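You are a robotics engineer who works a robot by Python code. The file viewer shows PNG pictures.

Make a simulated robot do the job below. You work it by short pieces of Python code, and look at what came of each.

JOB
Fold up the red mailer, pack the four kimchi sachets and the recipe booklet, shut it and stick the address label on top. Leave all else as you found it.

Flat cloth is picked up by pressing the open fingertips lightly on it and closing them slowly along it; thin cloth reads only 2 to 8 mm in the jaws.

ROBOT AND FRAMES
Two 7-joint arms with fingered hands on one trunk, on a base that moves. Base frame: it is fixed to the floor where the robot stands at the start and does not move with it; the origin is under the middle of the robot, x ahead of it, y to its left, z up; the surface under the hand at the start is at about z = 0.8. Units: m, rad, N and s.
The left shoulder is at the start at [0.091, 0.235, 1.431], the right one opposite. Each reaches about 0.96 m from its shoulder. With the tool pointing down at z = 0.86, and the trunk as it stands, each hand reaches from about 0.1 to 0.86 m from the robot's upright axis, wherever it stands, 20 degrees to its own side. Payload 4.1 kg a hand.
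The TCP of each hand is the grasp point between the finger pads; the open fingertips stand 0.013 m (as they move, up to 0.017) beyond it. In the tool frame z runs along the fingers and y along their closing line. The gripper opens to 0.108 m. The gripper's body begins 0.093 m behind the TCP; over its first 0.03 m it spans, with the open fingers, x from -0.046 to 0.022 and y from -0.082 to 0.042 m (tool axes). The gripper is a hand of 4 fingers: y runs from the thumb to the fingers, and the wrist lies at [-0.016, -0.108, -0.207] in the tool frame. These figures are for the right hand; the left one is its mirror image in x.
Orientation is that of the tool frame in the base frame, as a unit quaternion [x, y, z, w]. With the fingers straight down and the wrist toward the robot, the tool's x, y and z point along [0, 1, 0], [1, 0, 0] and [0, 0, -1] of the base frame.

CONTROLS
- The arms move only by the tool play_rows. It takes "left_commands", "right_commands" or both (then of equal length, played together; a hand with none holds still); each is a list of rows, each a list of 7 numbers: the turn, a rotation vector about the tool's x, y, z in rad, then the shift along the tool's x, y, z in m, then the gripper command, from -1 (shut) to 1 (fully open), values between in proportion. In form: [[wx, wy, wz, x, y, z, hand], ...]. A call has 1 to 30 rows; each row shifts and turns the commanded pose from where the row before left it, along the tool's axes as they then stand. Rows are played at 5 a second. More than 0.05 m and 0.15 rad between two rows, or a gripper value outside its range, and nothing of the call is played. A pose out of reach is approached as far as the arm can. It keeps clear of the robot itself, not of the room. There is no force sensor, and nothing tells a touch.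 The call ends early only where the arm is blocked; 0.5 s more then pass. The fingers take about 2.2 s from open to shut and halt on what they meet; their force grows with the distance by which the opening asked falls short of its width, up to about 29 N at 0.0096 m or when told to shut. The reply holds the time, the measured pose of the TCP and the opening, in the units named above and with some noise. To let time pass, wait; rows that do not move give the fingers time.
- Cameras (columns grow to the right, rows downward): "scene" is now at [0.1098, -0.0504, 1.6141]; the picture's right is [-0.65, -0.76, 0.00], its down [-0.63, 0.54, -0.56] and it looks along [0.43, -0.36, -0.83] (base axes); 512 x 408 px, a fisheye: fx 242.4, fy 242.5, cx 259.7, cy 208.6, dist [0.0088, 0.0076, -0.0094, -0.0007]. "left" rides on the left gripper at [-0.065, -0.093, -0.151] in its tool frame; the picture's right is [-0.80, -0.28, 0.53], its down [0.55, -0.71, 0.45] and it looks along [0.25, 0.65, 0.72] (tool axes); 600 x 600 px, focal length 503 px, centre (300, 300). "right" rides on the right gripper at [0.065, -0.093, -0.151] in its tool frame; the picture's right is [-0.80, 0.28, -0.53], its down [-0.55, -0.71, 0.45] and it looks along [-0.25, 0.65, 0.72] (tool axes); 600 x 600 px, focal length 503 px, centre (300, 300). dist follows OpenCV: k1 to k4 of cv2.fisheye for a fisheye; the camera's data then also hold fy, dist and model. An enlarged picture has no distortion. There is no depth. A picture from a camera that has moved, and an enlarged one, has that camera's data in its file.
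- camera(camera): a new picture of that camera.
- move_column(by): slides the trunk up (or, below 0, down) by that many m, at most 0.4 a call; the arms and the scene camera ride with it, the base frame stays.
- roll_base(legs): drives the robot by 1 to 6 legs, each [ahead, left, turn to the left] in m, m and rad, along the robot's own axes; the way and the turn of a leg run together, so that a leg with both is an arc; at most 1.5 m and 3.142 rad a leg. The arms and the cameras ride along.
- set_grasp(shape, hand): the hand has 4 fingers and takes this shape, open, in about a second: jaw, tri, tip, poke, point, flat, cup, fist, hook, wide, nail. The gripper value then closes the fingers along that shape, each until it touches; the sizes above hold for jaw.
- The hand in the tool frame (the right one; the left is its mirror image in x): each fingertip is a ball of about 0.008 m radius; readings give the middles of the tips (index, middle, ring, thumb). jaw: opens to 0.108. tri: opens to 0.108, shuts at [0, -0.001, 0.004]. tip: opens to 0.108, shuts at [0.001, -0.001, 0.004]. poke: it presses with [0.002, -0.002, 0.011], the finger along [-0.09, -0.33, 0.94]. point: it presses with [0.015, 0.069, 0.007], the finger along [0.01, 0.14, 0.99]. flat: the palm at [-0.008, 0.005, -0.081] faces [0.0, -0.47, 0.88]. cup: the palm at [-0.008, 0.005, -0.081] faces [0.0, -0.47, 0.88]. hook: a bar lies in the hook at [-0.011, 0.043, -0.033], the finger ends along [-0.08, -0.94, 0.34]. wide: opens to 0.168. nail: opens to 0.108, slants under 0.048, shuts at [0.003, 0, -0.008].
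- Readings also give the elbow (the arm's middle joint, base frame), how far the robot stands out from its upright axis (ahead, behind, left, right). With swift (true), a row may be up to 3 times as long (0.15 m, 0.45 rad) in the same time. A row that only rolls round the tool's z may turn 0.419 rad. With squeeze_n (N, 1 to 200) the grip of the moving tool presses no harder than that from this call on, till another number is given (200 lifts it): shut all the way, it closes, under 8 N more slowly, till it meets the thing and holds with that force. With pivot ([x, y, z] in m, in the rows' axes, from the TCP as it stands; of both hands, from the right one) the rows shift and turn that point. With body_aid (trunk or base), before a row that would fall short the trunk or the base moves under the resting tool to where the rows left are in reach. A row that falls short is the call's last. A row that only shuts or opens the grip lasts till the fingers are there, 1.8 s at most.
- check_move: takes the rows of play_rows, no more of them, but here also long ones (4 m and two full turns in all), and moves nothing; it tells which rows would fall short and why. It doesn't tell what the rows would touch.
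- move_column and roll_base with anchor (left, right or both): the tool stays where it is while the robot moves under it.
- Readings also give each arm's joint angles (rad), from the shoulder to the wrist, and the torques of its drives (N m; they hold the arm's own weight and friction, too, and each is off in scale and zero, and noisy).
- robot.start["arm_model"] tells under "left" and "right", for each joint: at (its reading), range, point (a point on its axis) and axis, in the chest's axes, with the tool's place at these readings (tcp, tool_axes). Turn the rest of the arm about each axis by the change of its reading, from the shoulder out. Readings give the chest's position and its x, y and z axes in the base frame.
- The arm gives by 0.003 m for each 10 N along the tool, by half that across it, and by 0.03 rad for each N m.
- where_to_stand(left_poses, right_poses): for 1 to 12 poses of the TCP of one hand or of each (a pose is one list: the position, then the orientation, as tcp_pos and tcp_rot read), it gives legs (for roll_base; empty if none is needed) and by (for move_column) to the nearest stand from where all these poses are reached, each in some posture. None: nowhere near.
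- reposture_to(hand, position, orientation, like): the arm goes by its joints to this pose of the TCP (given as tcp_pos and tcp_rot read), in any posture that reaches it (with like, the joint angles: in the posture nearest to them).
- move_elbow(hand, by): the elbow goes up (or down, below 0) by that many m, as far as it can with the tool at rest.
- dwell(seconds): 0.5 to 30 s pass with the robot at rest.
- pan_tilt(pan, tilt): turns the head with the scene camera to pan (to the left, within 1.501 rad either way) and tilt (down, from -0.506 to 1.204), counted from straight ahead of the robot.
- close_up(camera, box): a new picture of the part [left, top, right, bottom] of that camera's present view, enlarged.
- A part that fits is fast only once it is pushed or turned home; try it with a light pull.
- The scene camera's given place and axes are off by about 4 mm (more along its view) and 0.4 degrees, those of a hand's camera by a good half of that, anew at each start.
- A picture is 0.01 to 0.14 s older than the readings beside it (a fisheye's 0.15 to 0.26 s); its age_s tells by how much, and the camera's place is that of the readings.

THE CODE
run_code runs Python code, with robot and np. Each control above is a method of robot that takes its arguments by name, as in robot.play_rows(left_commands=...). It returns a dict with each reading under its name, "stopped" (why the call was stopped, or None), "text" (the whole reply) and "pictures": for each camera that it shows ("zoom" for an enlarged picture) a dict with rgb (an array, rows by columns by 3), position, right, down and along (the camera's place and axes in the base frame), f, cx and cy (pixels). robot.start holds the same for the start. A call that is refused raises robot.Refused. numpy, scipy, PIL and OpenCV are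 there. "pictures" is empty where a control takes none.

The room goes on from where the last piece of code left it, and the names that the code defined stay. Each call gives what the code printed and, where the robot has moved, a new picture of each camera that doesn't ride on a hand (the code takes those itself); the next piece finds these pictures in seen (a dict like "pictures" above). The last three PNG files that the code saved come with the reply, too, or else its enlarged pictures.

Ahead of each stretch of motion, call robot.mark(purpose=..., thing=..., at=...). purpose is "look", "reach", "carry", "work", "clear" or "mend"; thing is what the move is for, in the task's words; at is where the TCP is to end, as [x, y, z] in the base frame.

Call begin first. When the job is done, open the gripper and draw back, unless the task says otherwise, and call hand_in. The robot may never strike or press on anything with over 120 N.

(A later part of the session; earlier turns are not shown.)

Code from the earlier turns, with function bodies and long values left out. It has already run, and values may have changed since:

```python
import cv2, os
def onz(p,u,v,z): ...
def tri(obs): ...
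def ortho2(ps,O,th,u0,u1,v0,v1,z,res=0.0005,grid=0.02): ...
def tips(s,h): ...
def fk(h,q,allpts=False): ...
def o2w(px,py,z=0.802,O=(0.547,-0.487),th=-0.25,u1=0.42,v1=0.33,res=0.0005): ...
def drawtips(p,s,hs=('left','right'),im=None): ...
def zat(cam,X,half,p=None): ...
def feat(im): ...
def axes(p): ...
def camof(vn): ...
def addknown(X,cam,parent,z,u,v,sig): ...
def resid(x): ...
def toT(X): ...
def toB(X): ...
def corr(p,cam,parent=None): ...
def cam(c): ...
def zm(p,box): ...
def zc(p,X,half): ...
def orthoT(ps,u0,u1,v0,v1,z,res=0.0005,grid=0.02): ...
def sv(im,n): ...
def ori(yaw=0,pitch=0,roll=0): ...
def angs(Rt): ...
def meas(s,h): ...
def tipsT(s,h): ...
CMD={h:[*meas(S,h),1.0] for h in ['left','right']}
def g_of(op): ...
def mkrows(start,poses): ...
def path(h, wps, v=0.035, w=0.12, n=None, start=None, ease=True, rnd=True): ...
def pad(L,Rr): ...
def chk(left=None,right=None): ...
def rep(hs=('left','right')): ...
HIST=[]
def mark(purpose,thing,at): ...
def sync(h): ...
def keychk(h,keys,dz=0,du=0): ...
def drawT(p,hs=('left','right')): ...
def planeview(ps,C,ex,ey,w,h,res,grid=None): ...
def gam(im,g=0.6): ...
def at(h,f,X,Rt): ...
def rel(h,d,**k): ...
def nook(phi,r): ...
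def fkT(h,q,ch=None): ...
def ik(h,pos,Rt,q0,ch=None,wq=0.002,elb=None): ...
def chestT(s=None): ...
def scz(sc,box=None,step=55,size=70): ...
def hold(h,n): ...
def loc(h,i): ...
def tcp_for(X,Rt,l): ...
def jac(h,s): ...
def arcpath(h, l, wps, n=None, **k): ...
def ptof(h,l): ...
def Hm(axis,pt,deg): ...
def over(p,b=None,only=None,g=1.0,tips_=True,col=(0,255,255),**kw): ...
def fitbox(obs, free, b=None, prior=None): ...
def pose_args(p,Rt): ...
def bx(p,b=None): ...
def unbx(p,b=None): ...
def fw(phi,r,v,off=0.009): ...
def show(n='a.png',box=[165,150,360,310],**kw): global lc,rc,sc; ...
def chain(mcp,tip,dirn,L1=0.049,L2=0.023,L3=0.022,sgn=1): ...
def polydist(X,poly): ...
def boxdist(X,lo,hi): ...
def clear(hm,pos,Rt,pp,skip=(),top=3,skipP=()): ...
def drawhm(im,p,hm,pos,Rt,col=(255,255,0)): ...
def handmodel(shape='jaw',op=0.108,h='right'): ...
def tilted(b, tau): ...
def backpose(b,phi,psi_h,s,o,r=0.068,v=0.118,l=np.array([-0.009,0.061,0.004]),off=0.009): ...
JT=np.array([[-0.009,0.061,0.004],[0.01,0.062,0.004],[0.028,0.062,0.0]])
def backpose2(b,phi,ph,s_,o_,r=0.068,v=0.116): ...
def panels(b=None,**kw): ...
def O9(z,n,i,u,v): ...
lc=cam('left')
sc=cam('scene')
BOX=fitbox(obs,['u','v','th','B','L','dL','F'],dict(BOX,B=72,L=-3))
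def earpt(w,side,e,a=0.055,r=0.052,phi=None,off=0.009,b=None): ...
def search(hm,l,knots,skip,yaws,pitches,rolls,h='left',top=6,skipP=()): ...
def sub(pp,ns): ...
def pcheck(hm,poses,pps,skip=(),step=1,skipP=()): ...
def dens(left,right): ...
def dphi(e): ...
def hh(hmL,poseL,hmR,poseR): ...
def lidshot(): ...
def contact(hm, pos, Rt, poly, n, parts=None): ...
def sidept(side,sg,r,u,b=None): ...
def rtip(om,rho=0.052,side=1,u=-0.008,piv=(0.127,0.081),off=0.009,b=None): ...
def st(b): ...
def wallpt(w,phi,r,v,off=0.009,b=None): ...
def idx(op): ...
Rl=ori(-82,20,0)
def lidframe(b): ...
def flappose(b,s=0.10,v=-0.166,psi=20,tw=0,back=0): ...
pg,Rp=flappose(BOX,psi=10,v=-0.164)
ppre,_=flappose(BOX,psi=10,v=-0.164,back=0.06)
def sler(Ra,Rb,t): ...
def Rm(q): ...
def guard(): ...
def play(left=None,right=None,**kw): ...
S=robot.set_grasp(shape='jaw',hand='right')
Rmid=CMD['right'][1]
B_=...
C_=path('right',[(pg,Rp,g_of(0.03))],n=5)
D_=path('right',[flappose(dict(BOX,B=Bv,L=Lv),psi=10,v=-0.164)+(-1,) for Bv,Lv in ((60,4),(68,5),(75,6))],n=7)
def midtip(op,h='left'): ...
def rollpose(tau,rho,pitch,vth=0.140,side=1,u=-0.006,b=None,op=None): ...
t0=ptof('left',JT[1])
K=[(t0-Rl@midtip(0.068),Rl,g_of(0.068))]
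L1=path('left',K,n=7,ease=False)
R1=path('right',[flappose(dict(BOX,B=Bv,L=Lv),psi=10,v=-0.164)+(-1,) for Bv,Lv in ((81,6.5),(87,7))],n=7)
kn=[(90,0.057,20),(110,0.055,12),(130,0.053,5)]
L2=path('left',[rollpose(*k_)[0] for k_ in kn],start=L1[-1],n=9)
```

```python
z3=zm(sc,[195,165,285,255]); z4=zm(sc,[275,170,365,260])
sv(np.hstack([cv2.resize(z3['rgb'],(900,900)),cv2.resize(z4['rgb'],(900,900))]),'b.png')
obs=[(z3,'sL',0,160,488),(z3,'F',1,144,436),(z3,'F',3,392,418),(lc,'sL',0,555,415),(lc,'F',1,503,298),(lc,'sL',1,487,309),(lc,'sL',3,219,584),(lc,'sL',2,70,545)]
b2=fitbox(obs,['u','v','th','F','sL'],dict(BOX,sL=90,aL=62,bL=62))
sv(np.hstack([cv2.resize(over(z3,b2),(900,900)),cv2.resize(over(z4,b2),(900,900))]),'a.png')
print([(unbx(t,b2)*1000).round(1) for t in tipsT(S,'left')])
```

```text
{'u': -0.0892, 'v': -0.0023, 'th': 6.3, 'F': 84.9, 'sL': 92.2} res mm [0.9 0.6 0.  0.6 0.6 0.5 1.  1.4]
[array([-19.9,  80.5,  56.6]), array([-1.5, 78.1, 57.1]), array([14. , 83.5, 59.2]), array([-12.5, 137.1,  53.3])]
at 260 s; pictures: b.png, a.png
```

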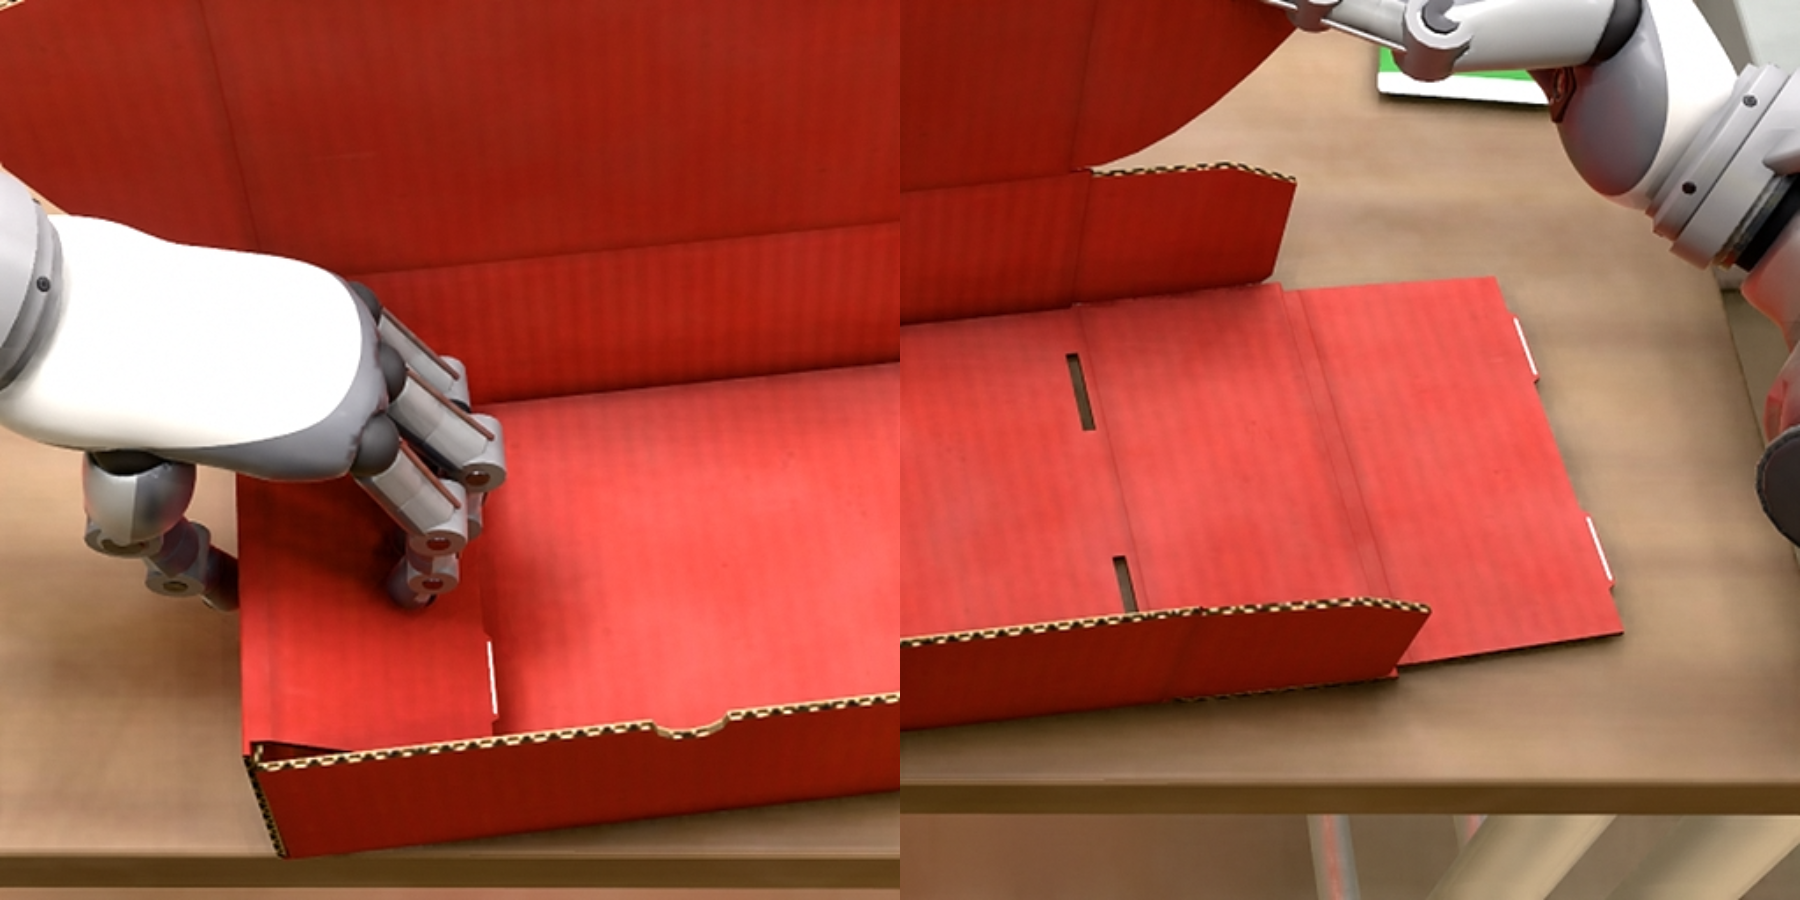

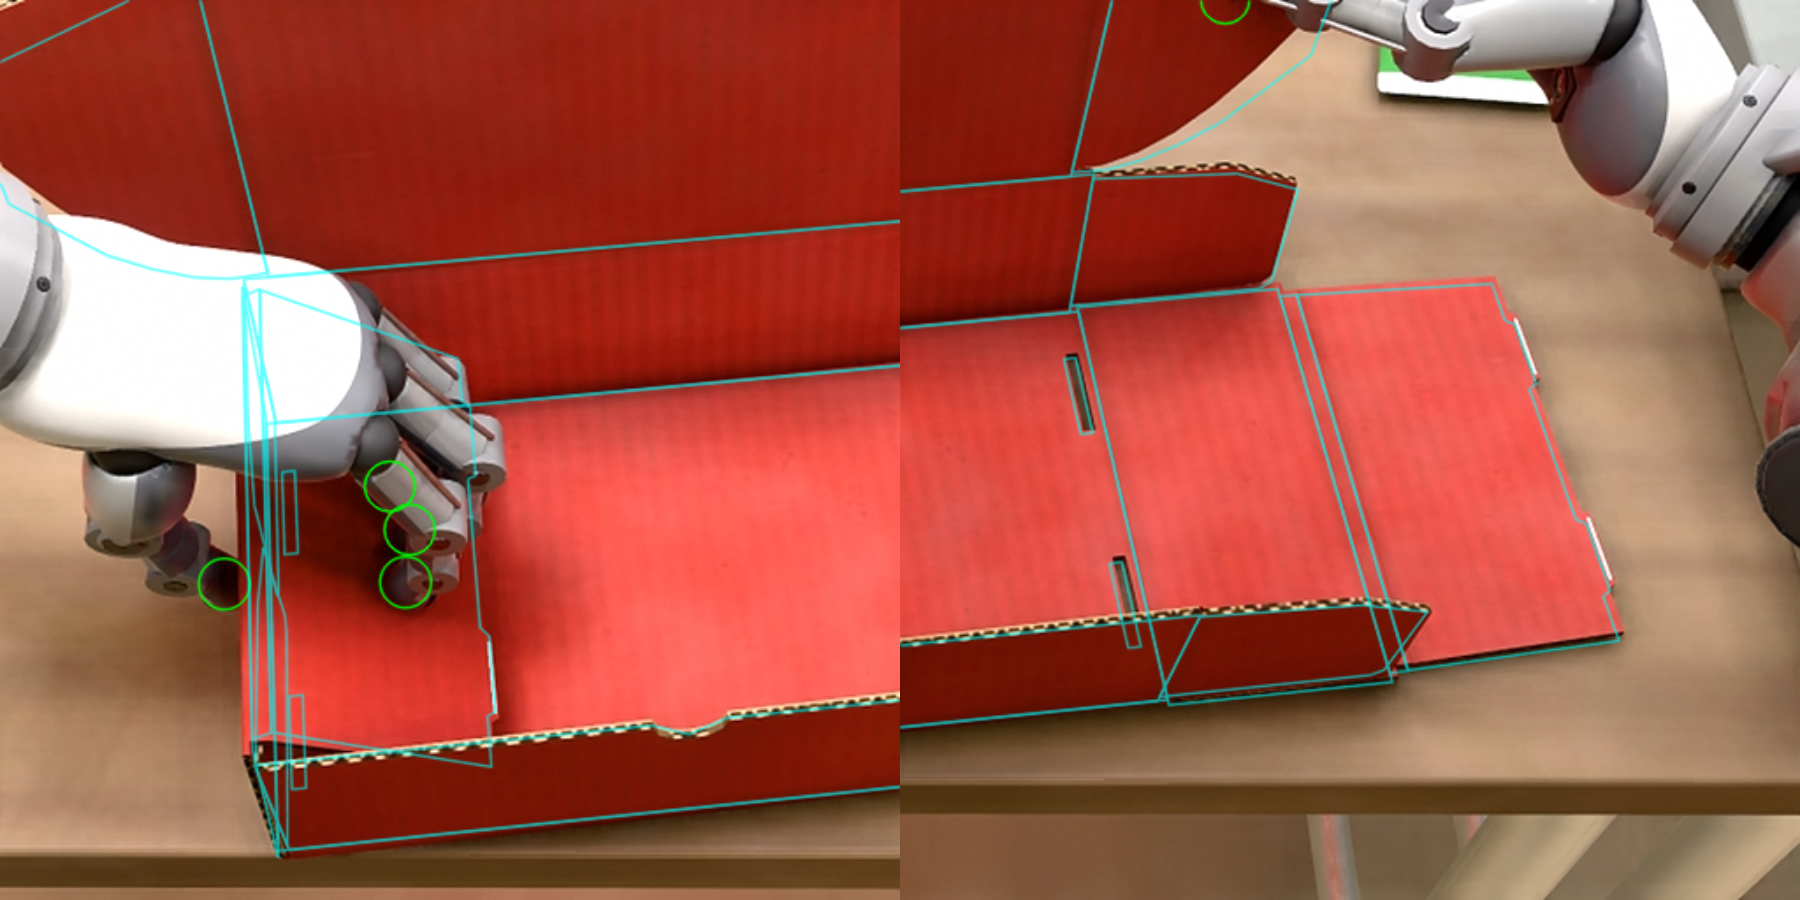

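```python
BOX.update(b2); BOX.update(th=6.5,u=-0.0887,sL=90)
kn=[(145,0.053,2),(160,0.052,0),(176,0.052,0)]
L2=path('left',[rollpose(*k_,u=0.002,vth=0.139)[0] for k_ in kn],n=8)
pe=(bx([-0.008,0.1258,0.031]),L2[-1][1],-1.0)
play(left=L2+[(pe[0],pe[1],L2[-1][2]),pe,pe])
BOX.update(aL=90,bL=90)
show('a.png',box=[180,110,360,290])
sv(zm(sc,[205,195,265,255])['rgb'],'b.png')
print([(unbx(t)*1000).round(1) for t in tipsT(S,'left')])
print(S['text'])
```

```text
left tcp [-110.3  118.8   33.9] err [ 0.6 -3.   2.9] ang [-83.3   0.2   0. ] rerr 0.006 open 0.0268 jaw
   tips [[-116.4, 98.8, 30.8], [-97.4, 100.4, 30.8], [-81.1, 102.8, 33.7], [-112.6, 133.4, 32.5]]
   q [0.705, 0.909, -1.126, 1.695, -1.611, 0.771, 2.344] elbow [-0.28  0.5   0.32]
   tau [14.29, 10.28, 5.86, 0.62, -0.36, 0.83, -0.18]
t 263.2 chest [-0.587  0.003  0.49 ]
[array([-16. , 103.6,  30.8]), array([  3. , 103. ,  30.8]), array([ 19.5, 103.6,  33.7]), array([ -8.4, 137.6,  32.5])]
t: 263.2
left_tcp_pos: [0.4696, -0.3473, 0.8359]
left_tcp_rot: [0.998, -0.067, 0.0, 0.002]
left_opening: 0.0268
left_shape: jaw
left_fingertips: [[-0.0084, 0.0191, 0.0032], [0.0106, 0.0198, 0.0032], [0.0271, 0.0193, 0.0003], [-0.0006, -0.0148, 0.0013]]
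left_joint angles: [0.705, 0.909, -1.126, 1.695, -1.611, 0.771, 2.344]
left_joint torques: [14.29, 10.28, 5.86, 0.62, -0.36, 0.83, -0.18]
left_elbow: [0.3977, 0.0645, 1.1226]
right_tcp_pos: [0.5253, -0.6417, 0.984]
right_tcp_rot: [0.544, 0.443, 0.583, -0.41]
right_opening: 0.0
right_shape: jaw
right_fingertips: [[0.0083, 0.0054, 0.0053], [-0.0095, 0.0039, 0.0039], [-0.0267, 0.0033, -0.0009], [0.0014, -0.0088, 0.0021]]
right_joint angles: [0.682, 1.075, -1.388, 1.805, 1.199, 0.607, 1.361]
right_joint torques: [16.02, 11.57, 8.37, 4.52, -1.01, 1.2, -0.11]
right_elbow: [0.1091, -0.9274, 1.1546]
left joints allow a turn about the tool's z of: [6.283, -0.349]
trunk travel left (down, up): [-0.798, 0.142]
robot x, y, heading: [-0.0228, -0.3375, -0.253]
stands out: [0.658, 0.289, 0.572, 0.615]
chest position: [-0.0213, -0.3409, 1.2916]
chest axes: [[0.9688, -0.2479, -0.003], [0.2479, 0.9688, 0.0008], [0.0027, -0.0015, 1.0]]
head pan, tilt: [-0.002, 0.998]
at 263 s; pictures: scene, a.png, b.png
```

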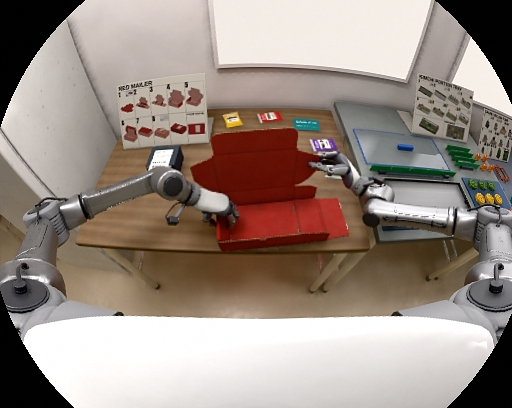

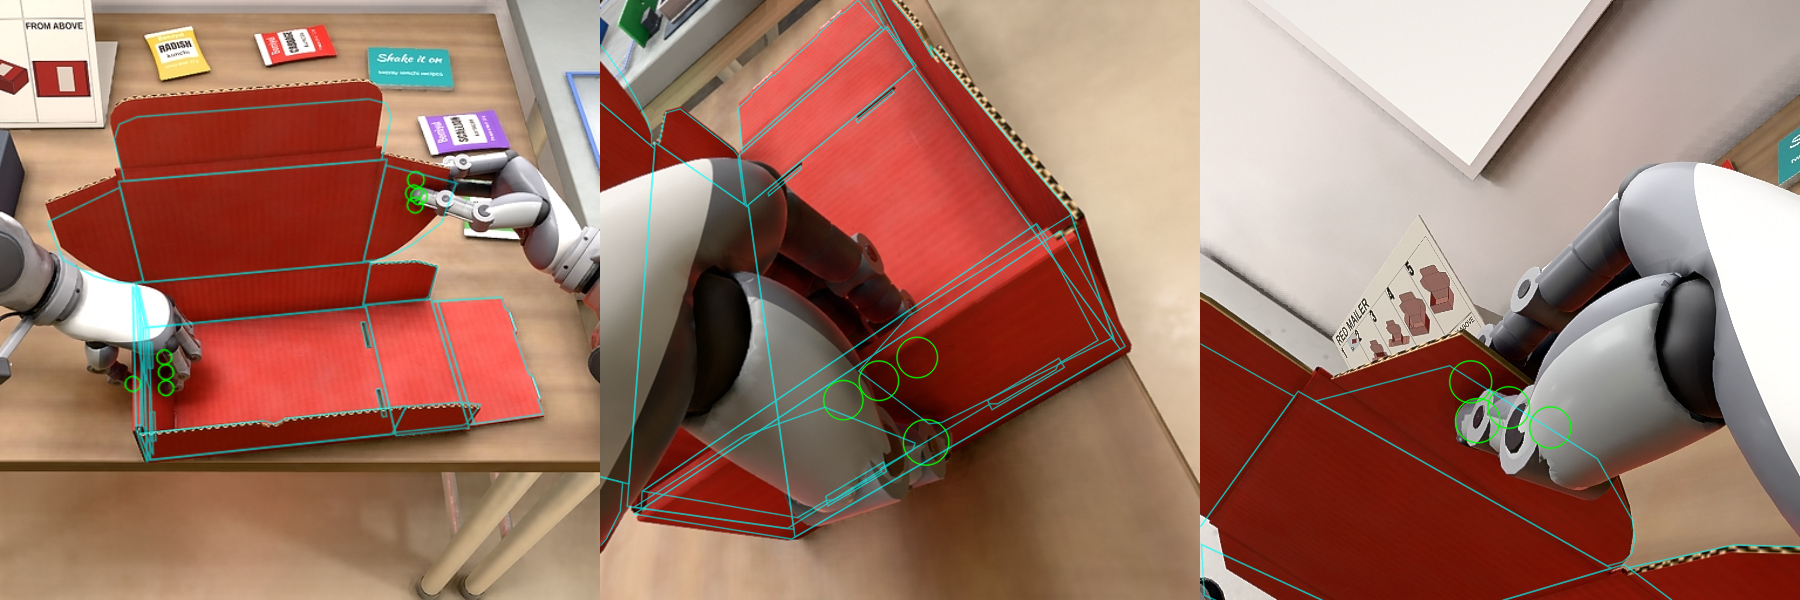

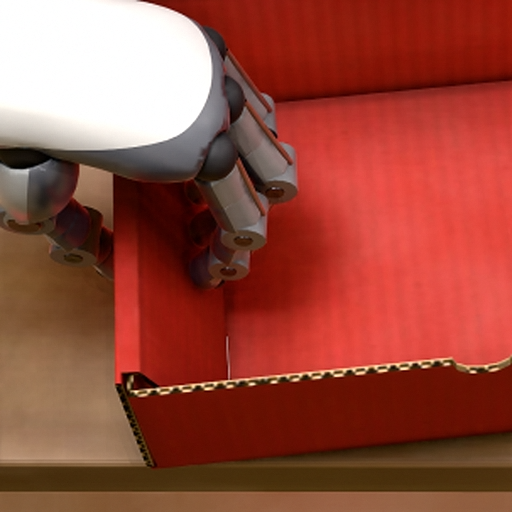

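```python
bb=dict(BOX,sL=86,aL=82,bL=87)
z3=zm(sc,[212,212,252,252]); z1=zm(lc,[380,170,560,370])
sv(np.hstack([cv2.resize(gam(z3['rgb'],0.7),(900,900)),cv2.resize(over(z3,bb,g=0.7),(900,900))]),'a.png')
sv(np.hstack([cv2.resize(gam(z1['rgb'],0.6),(900,900)),cv2.resize(over(z1,bb,g=0.6),(900,900))]),'b.png')
print((unbx(panels(bb)['bL'])*1000).round(1)[:5]); print(robot.camera(camera='left').keys())
```

```text
[[-79.3 128.1  80.2]
 [-76.3 108.5   6.9]
 [-59.  108.5   6.9]
 [-57.  107.6   3.9]
 [-30.  107.6   3.9]]
dict_keys(['stopped', 'text', 'taken', 'pictures'])
at 263 s; pictures: a.png, b.png
```

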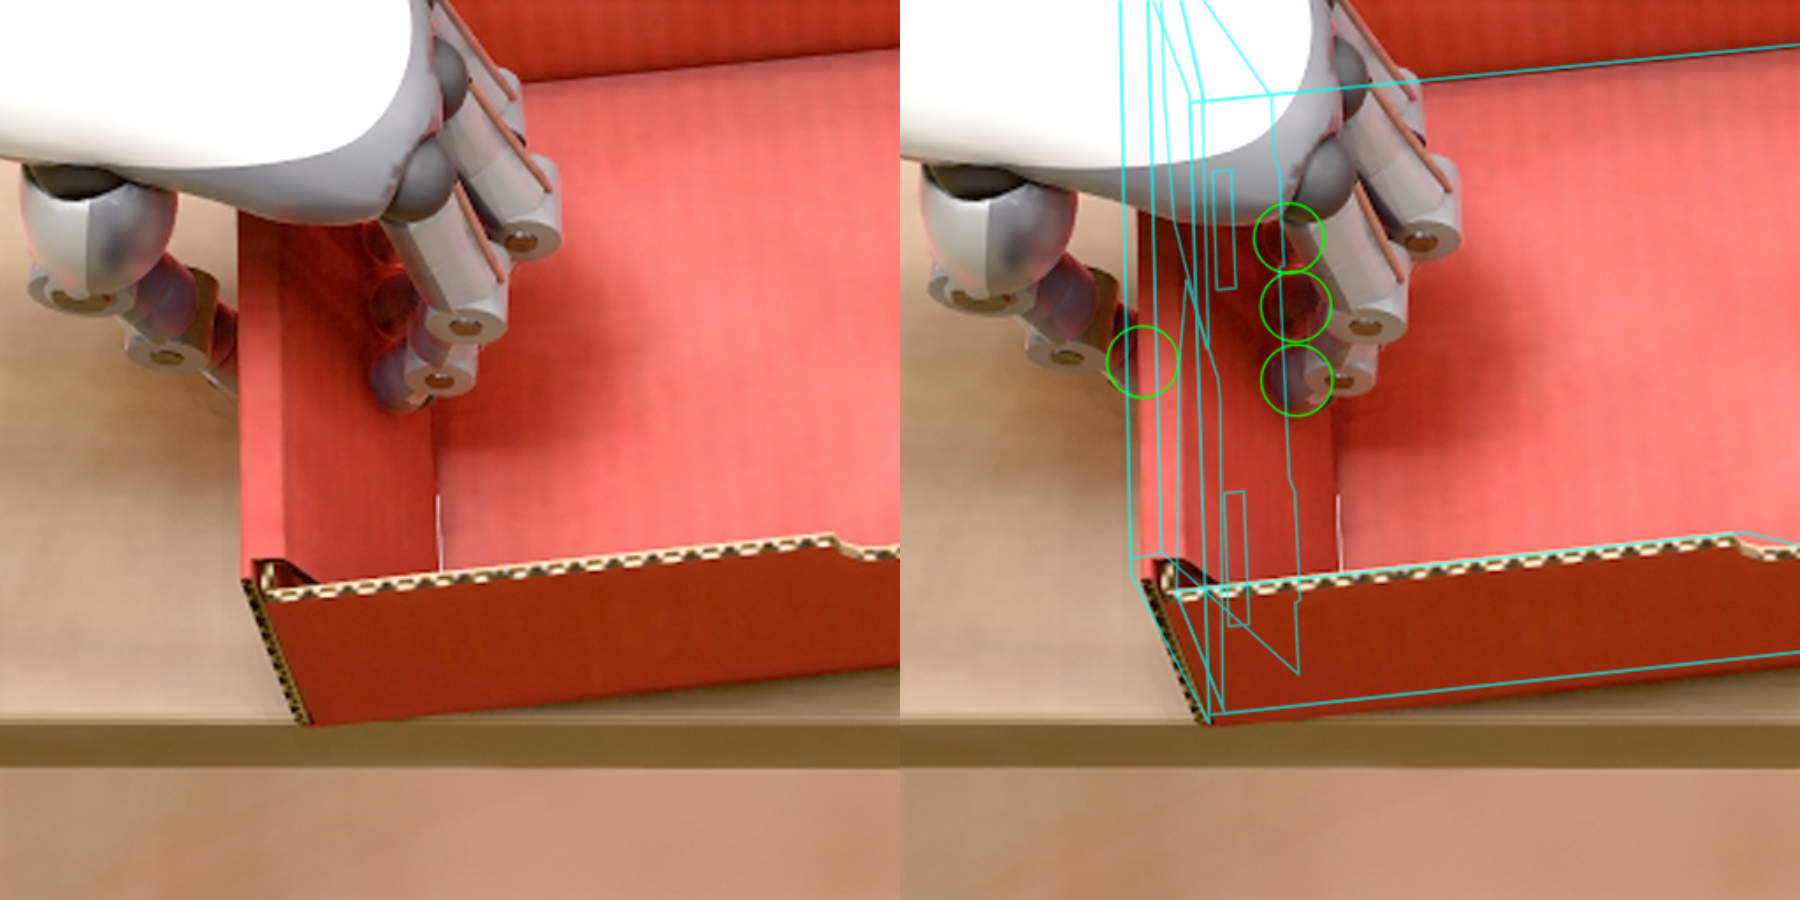

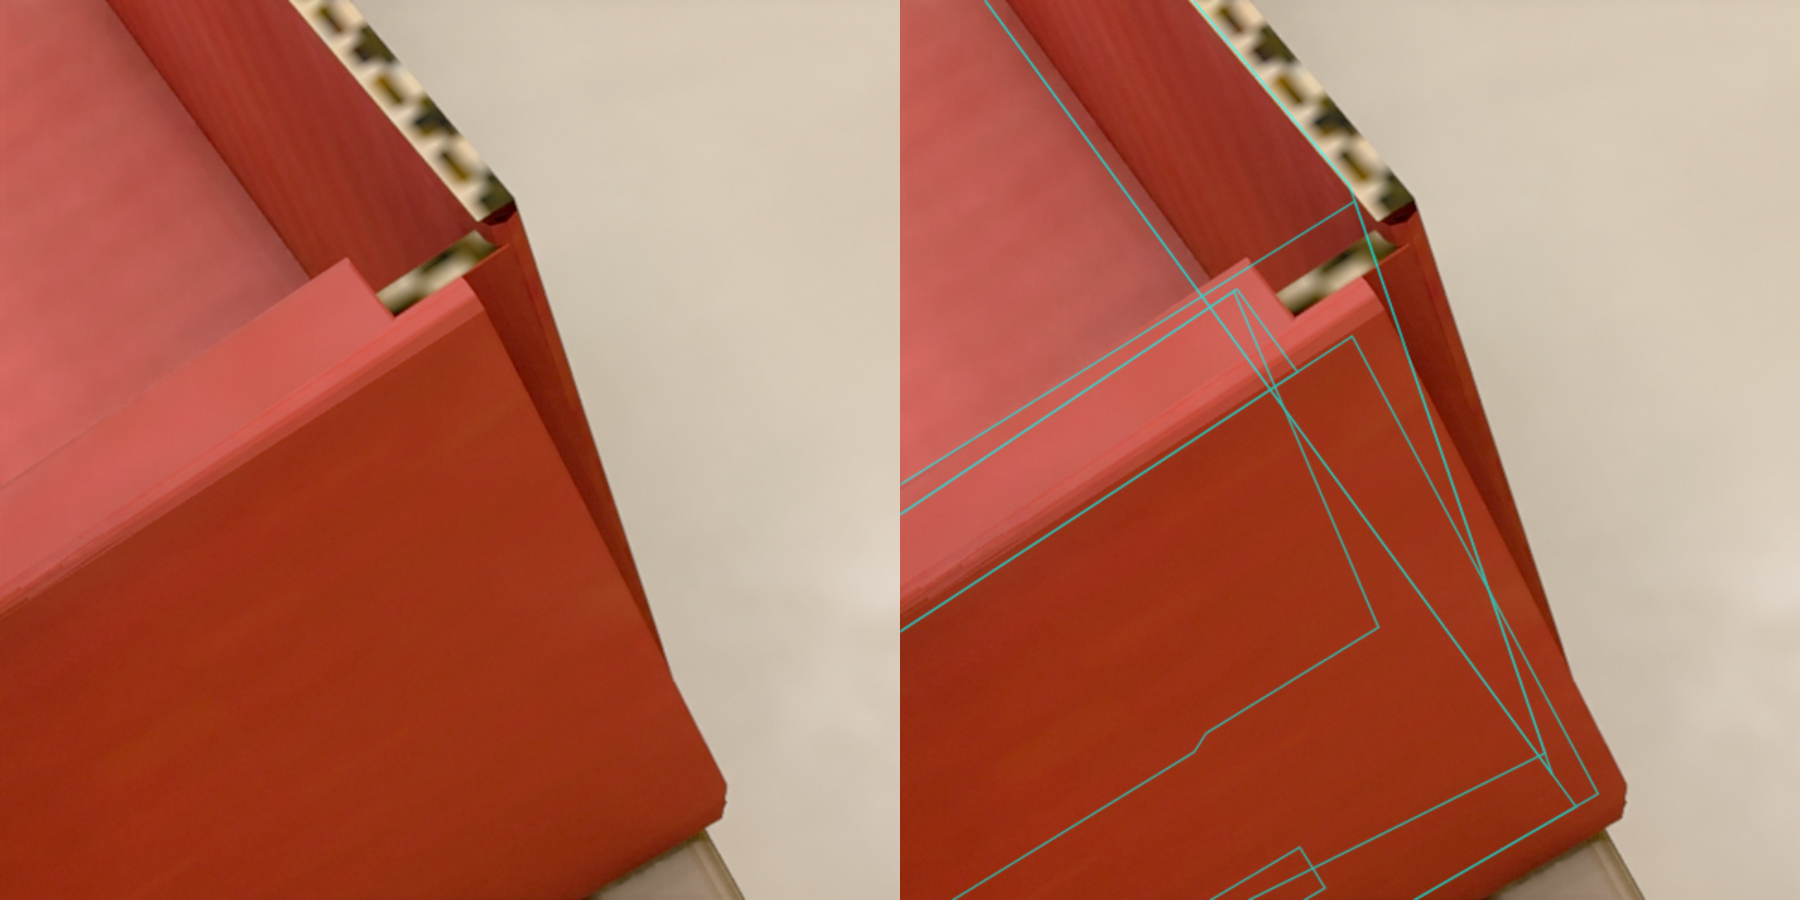

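```python
k3=512/900; k1=600/900
for nm,a_,b_ in (('strip inner',(284,559),(347,258)),('strip outer',(253,560),(395,317)),('outer top',(243,581),(478,300)),('F top',(270,601),(514,203)),('outer bottom',(303,724),(727,805))):
    X,e=tri([(z3,a_[0]*k3,a_[1]*k3),(z1,b_[0]*k1,b_[1]*k1)]); print(nm,(unbx(X)*1000).round(1),np.round(e,4))
for z_ in (0.002,0.004,0.006): print(z_,(unbx(onz(z3,438*k3,495*k3,z_))*1000).round(1),(unbx(onz(z3,431*k3,430*k3,z_+0.002))*1000).round(1))
z5=zm(sc,[224,226,240,242]); sv(cv2.resize(gam(z5['rgb'],0.7),(900,900)),'a.png')
for h_ in HIST[-3:]: print(h_[1]['left_joint torques'],h_[1]['right_joint torques'],h_[1]['left_opening'])
rep(['right'])
```

```text
strip inner [-80.8 124.1  77.7] [0.0005 0.0005]
strip outer [-80.8 130.3  78.4] [0.0007 0.0007]
outer top [-84.9 132.4  78.1] [0.0006 0.0006]
F top [-89.8 127.3  77.4] [0.0008 0.0008]
outer bottom [-83.8 130.7   1.4] [0.0007 0.0007]
0.002 [-31.  98.   2.] [-15.2  98.6   4. ]
0.004 [-32.   97.9   4. ] [-16.3  98.5   6. ]
0.006 [-33.   97.7   6. ] [-17.3  98.3   8. ]
[15.31, 9.43, 9.08, 4.76, 1.07, -0.11, -0.05] [15.92, 10.3, 7.39, 4.58, -1.26, 1.16, -0.08] 0.0672
[17.46, 7.32, 8.2, 3.72, 0.76, -0.37, 0.01] [15.79, 10.37, 7.32, 5.87, -1.28, 0.9, -0.11] 0.0445
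[14.29, 10.28, 5.86, 0.62, -0.36, 0.83, -0.18] [16.02, 11.57, 8.37, 4.52, -1.01, 1.2, -0.11] 0.0268
right tcp [  17.  -152.4  182. ] err [-0.4 -1.1  1.9] ang [101.3 102.6  85.9] rerr 0.008 open 0.0 jaw
   tips [[21.9, -147.4, 190.7], [21.7, -148.5, 172.9], [22.2, -153.0, 155.6], [8.2, -150.1, 182.8]]
   q [0.682, 1.075, -1.388, 1.805, 1.199, 0.607, 1.361] elbow [-0.31 -0.53  0.35]
   tau [16.02, 11.57, 8.37, 4.52, -1.01, 1.2, -0.11]
t 263.2 chest [-0.587  0.003  0.49 ]
at 263 s; pictures: a.png
```

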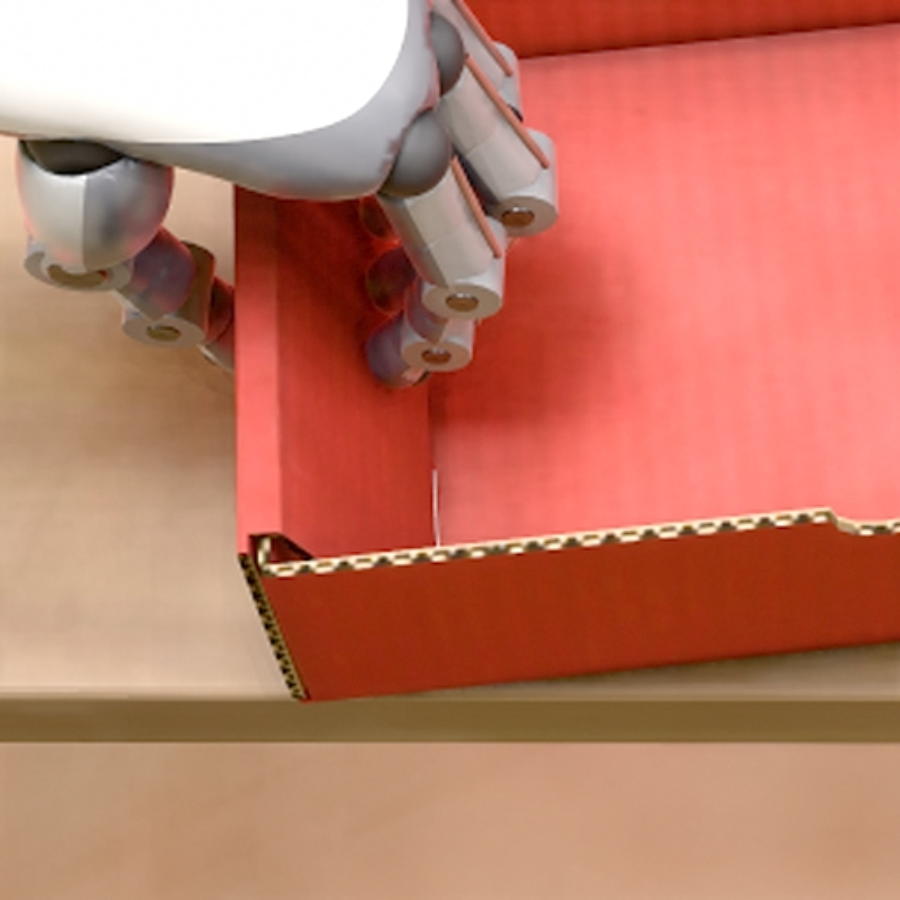

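```python
lt=np.array([0,-0.012,0.002]); pm,Rmeas=meas(S,'left')
Xth=pm+Rmeas@lt
Pa=arcpath('left',lt,[(Xth+[0,0.001,-0.0005],ori(BOX['th']-90,10,0),-1.0)],n=5)
play(left=Pa+[Pa[-1]]*2)
print([(unbx(t)*1000).round(1) for t in tipsT(S,'left')])
sc=cam('scene'); sv(cv2.resize(gam(zm(sc,[212,212,252,252])['rgb'],0.7),(800,800)),'a.png')
```

```text
left tcp [-109.5  119.9   35.9] err [ 0.9 -0.4  0.5] ang [-83.4   9.7  -0. ] rerr 0.006 open 0.0128 jaw
   tips [[-119.6, 107.6, 34.7], [-97.8, 109.3, 35.8], [-81.4, 111.0, 38.1], [-111.1, 127.1, 33.3]]
   q [0.569, 0.915, -1.033, 1.66, -1.403, 0.709, 2.061] elbow [-0.32  0.51  0.29]
   tau [18.12, 8.12, 10.26, 5.44, 1.44, -0.74, -0.17]
t 265.1 chest [-0.586  0.004  0.489]
[array([-18.2, 112.7,  34.7]), array([  3.6, 111.9,  35.8]), array([ 20.1, 111.7,  38.1]), array([ -7.6, 131.1,  33.3])]
at 265 s; pictures: scene, a.png
```

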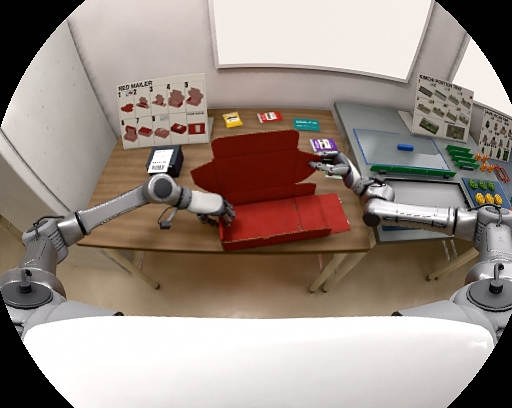

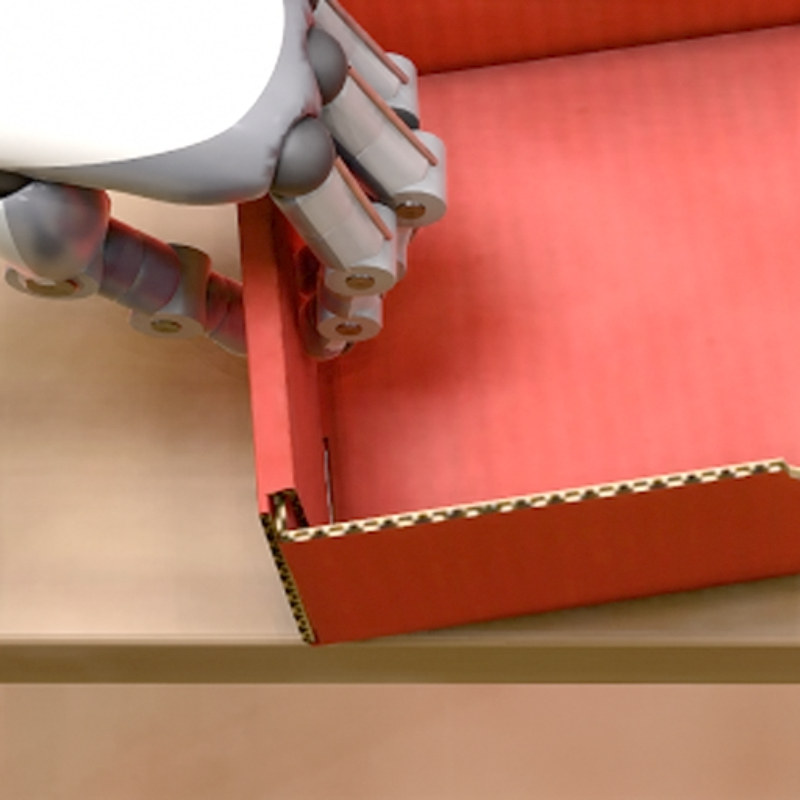

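```python
za=zm(sc,[212,212,252,252])
pm,Rmeas=meas(S,'left'); Xth=pm+Rmeas@np.array([0,-0.009,0.002])
Pa=arcpath('left',np.array([0,-0.009,0.002]),[(Xth+[0,0,-0.001],ori(BOX['th']-90+1,2,0),-1.0),(Xth+[0,0,-0.006],ori(BOX['th']-90+1,-5,0),-1.0)],n=7)
play(left=Pa+[Pa[-1]])
print([(unbx(t)*1000).round(1) for t in tipsT(S,'left')])
sc=cam('scene'); lc=cam('left'); zb=zm(sc,[212,212,252,252])
sv(np.hstack([cv2.resize(gam(z_['rgb'][230:450,120:280],0.7),(640,880),interpolation=cv2.INTER_CUBIC) for z_ in (za,zb)]),'a.png')
sv(np.hstack([gam(lc['rgb'],0.7),cv2.resize(gam(zb['rgb'],0.7),(600,600))]),'b.png')
```

```text
left tcp [-109.   117.5   33. ] err [ 0.3 -1.9  5.4] ang [-82.5  -4.7   0.1] rerr 0.005 open 0.0124 jaw
   tips [[-116.7, 106.1, 28.9], [-99.0, 108.5, 30.8], [-81.5, 111.3, 33.5], [-111.8, 127.6, 33.0]]
   q [0.77, 0.888, -1.169, 1.7, -1.709, 0.824, 2.487] elbow [-0.27  0.49  0.33]
   tau [14.66, 6.23, 5.9, 0.18, -0.68, -0.4, -0.34]
t 267.2 chest [-0.589  0.003  0.489]
[array([-15.5, 110.8,  28.9]), array([  2.3, 111.2,  30.8]), array([ 20. , 112. ,  33.5]), array([ -8.2, 131.7,  33. ])]
at 267 s; pictures: scene, a.png, b.png
```

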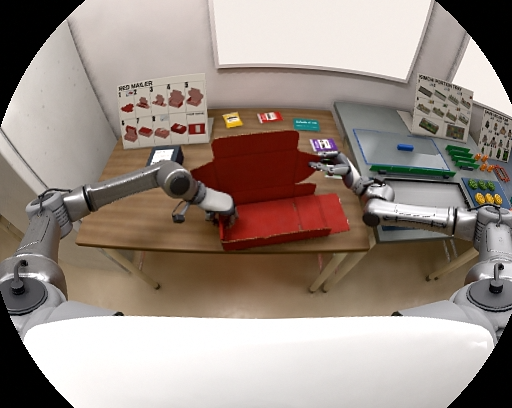

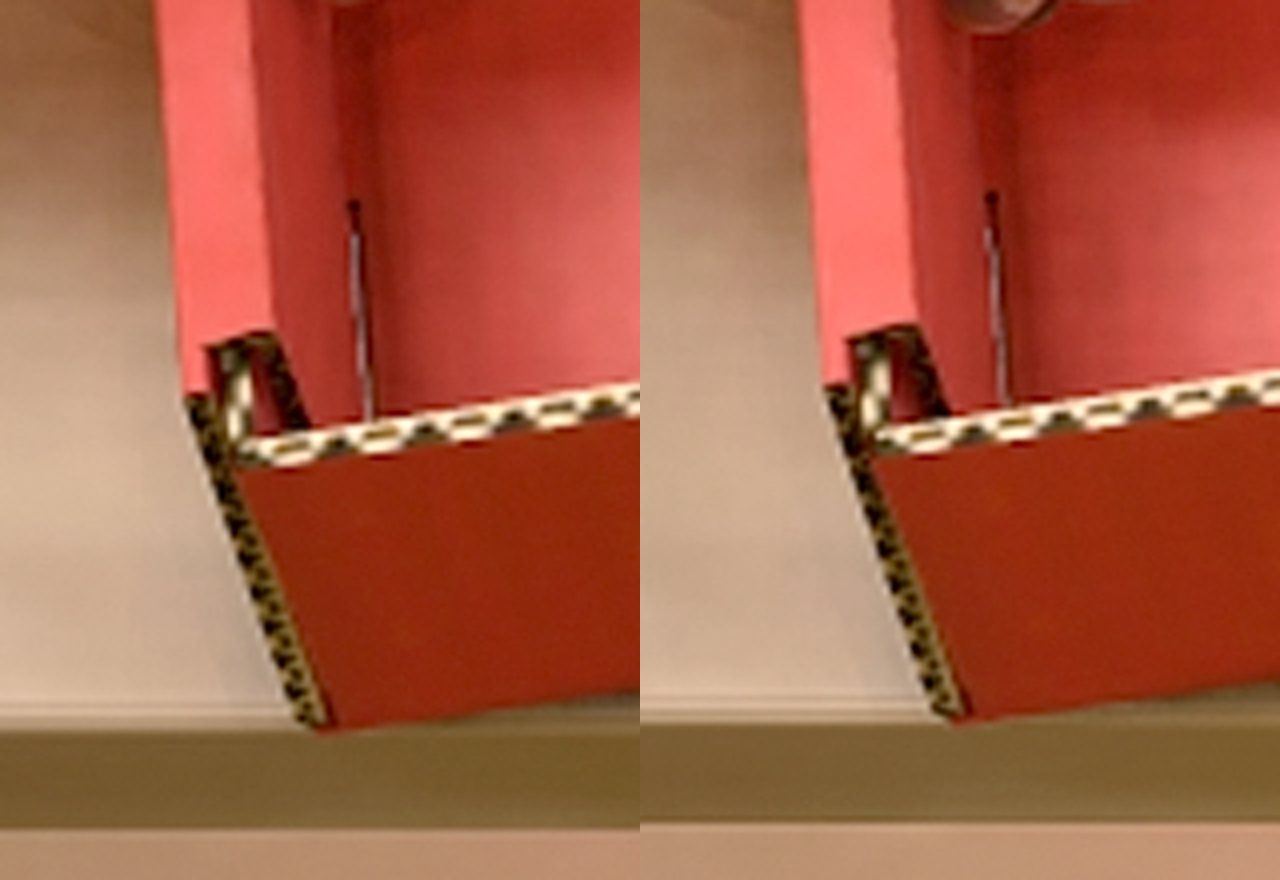

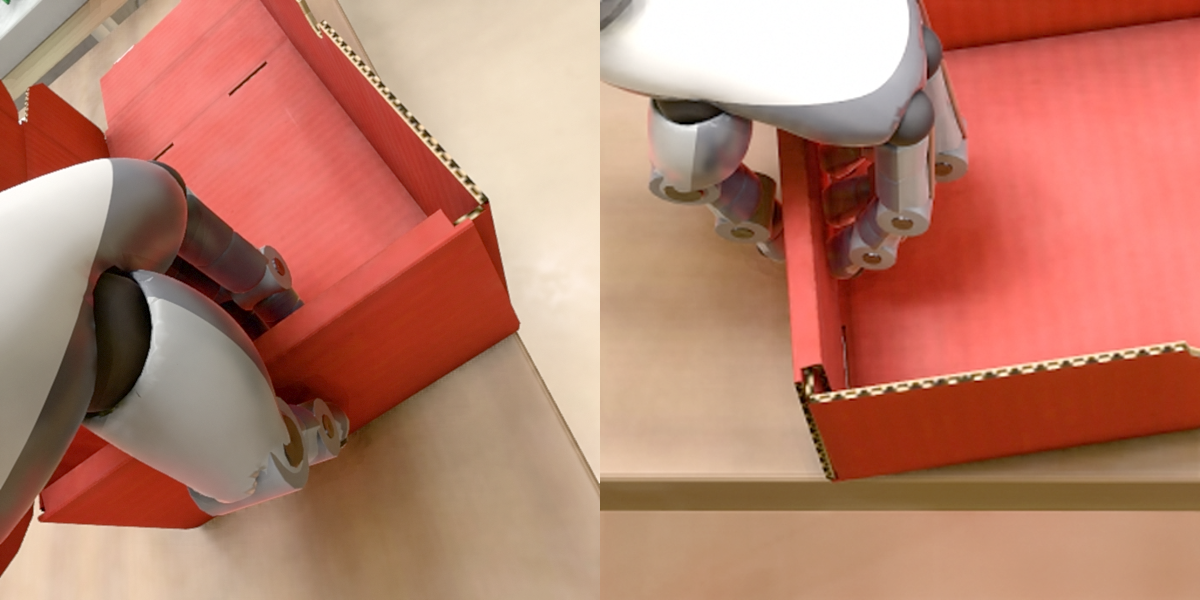

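```python
z3=zm(sc,[205,195,275,265]); z4=zm(sc,[275,170,365,260])
bb=dict(BOX,th=8.6,u=-0.083,v=-0.006,sL=90)
sv(np.hstack([cv2.resize(z3['rgb'],(900,900)),cv2.resize(z4['rgb'],(900,900))]),'b.png')
sv(np.hstack([cv2.resize(over(z3,bb),(900,900)),cv2.resize(over(z4,bb),(900,900))]),'a.png')
```

```text
at 267 s; pictures: b.png, a.png
```

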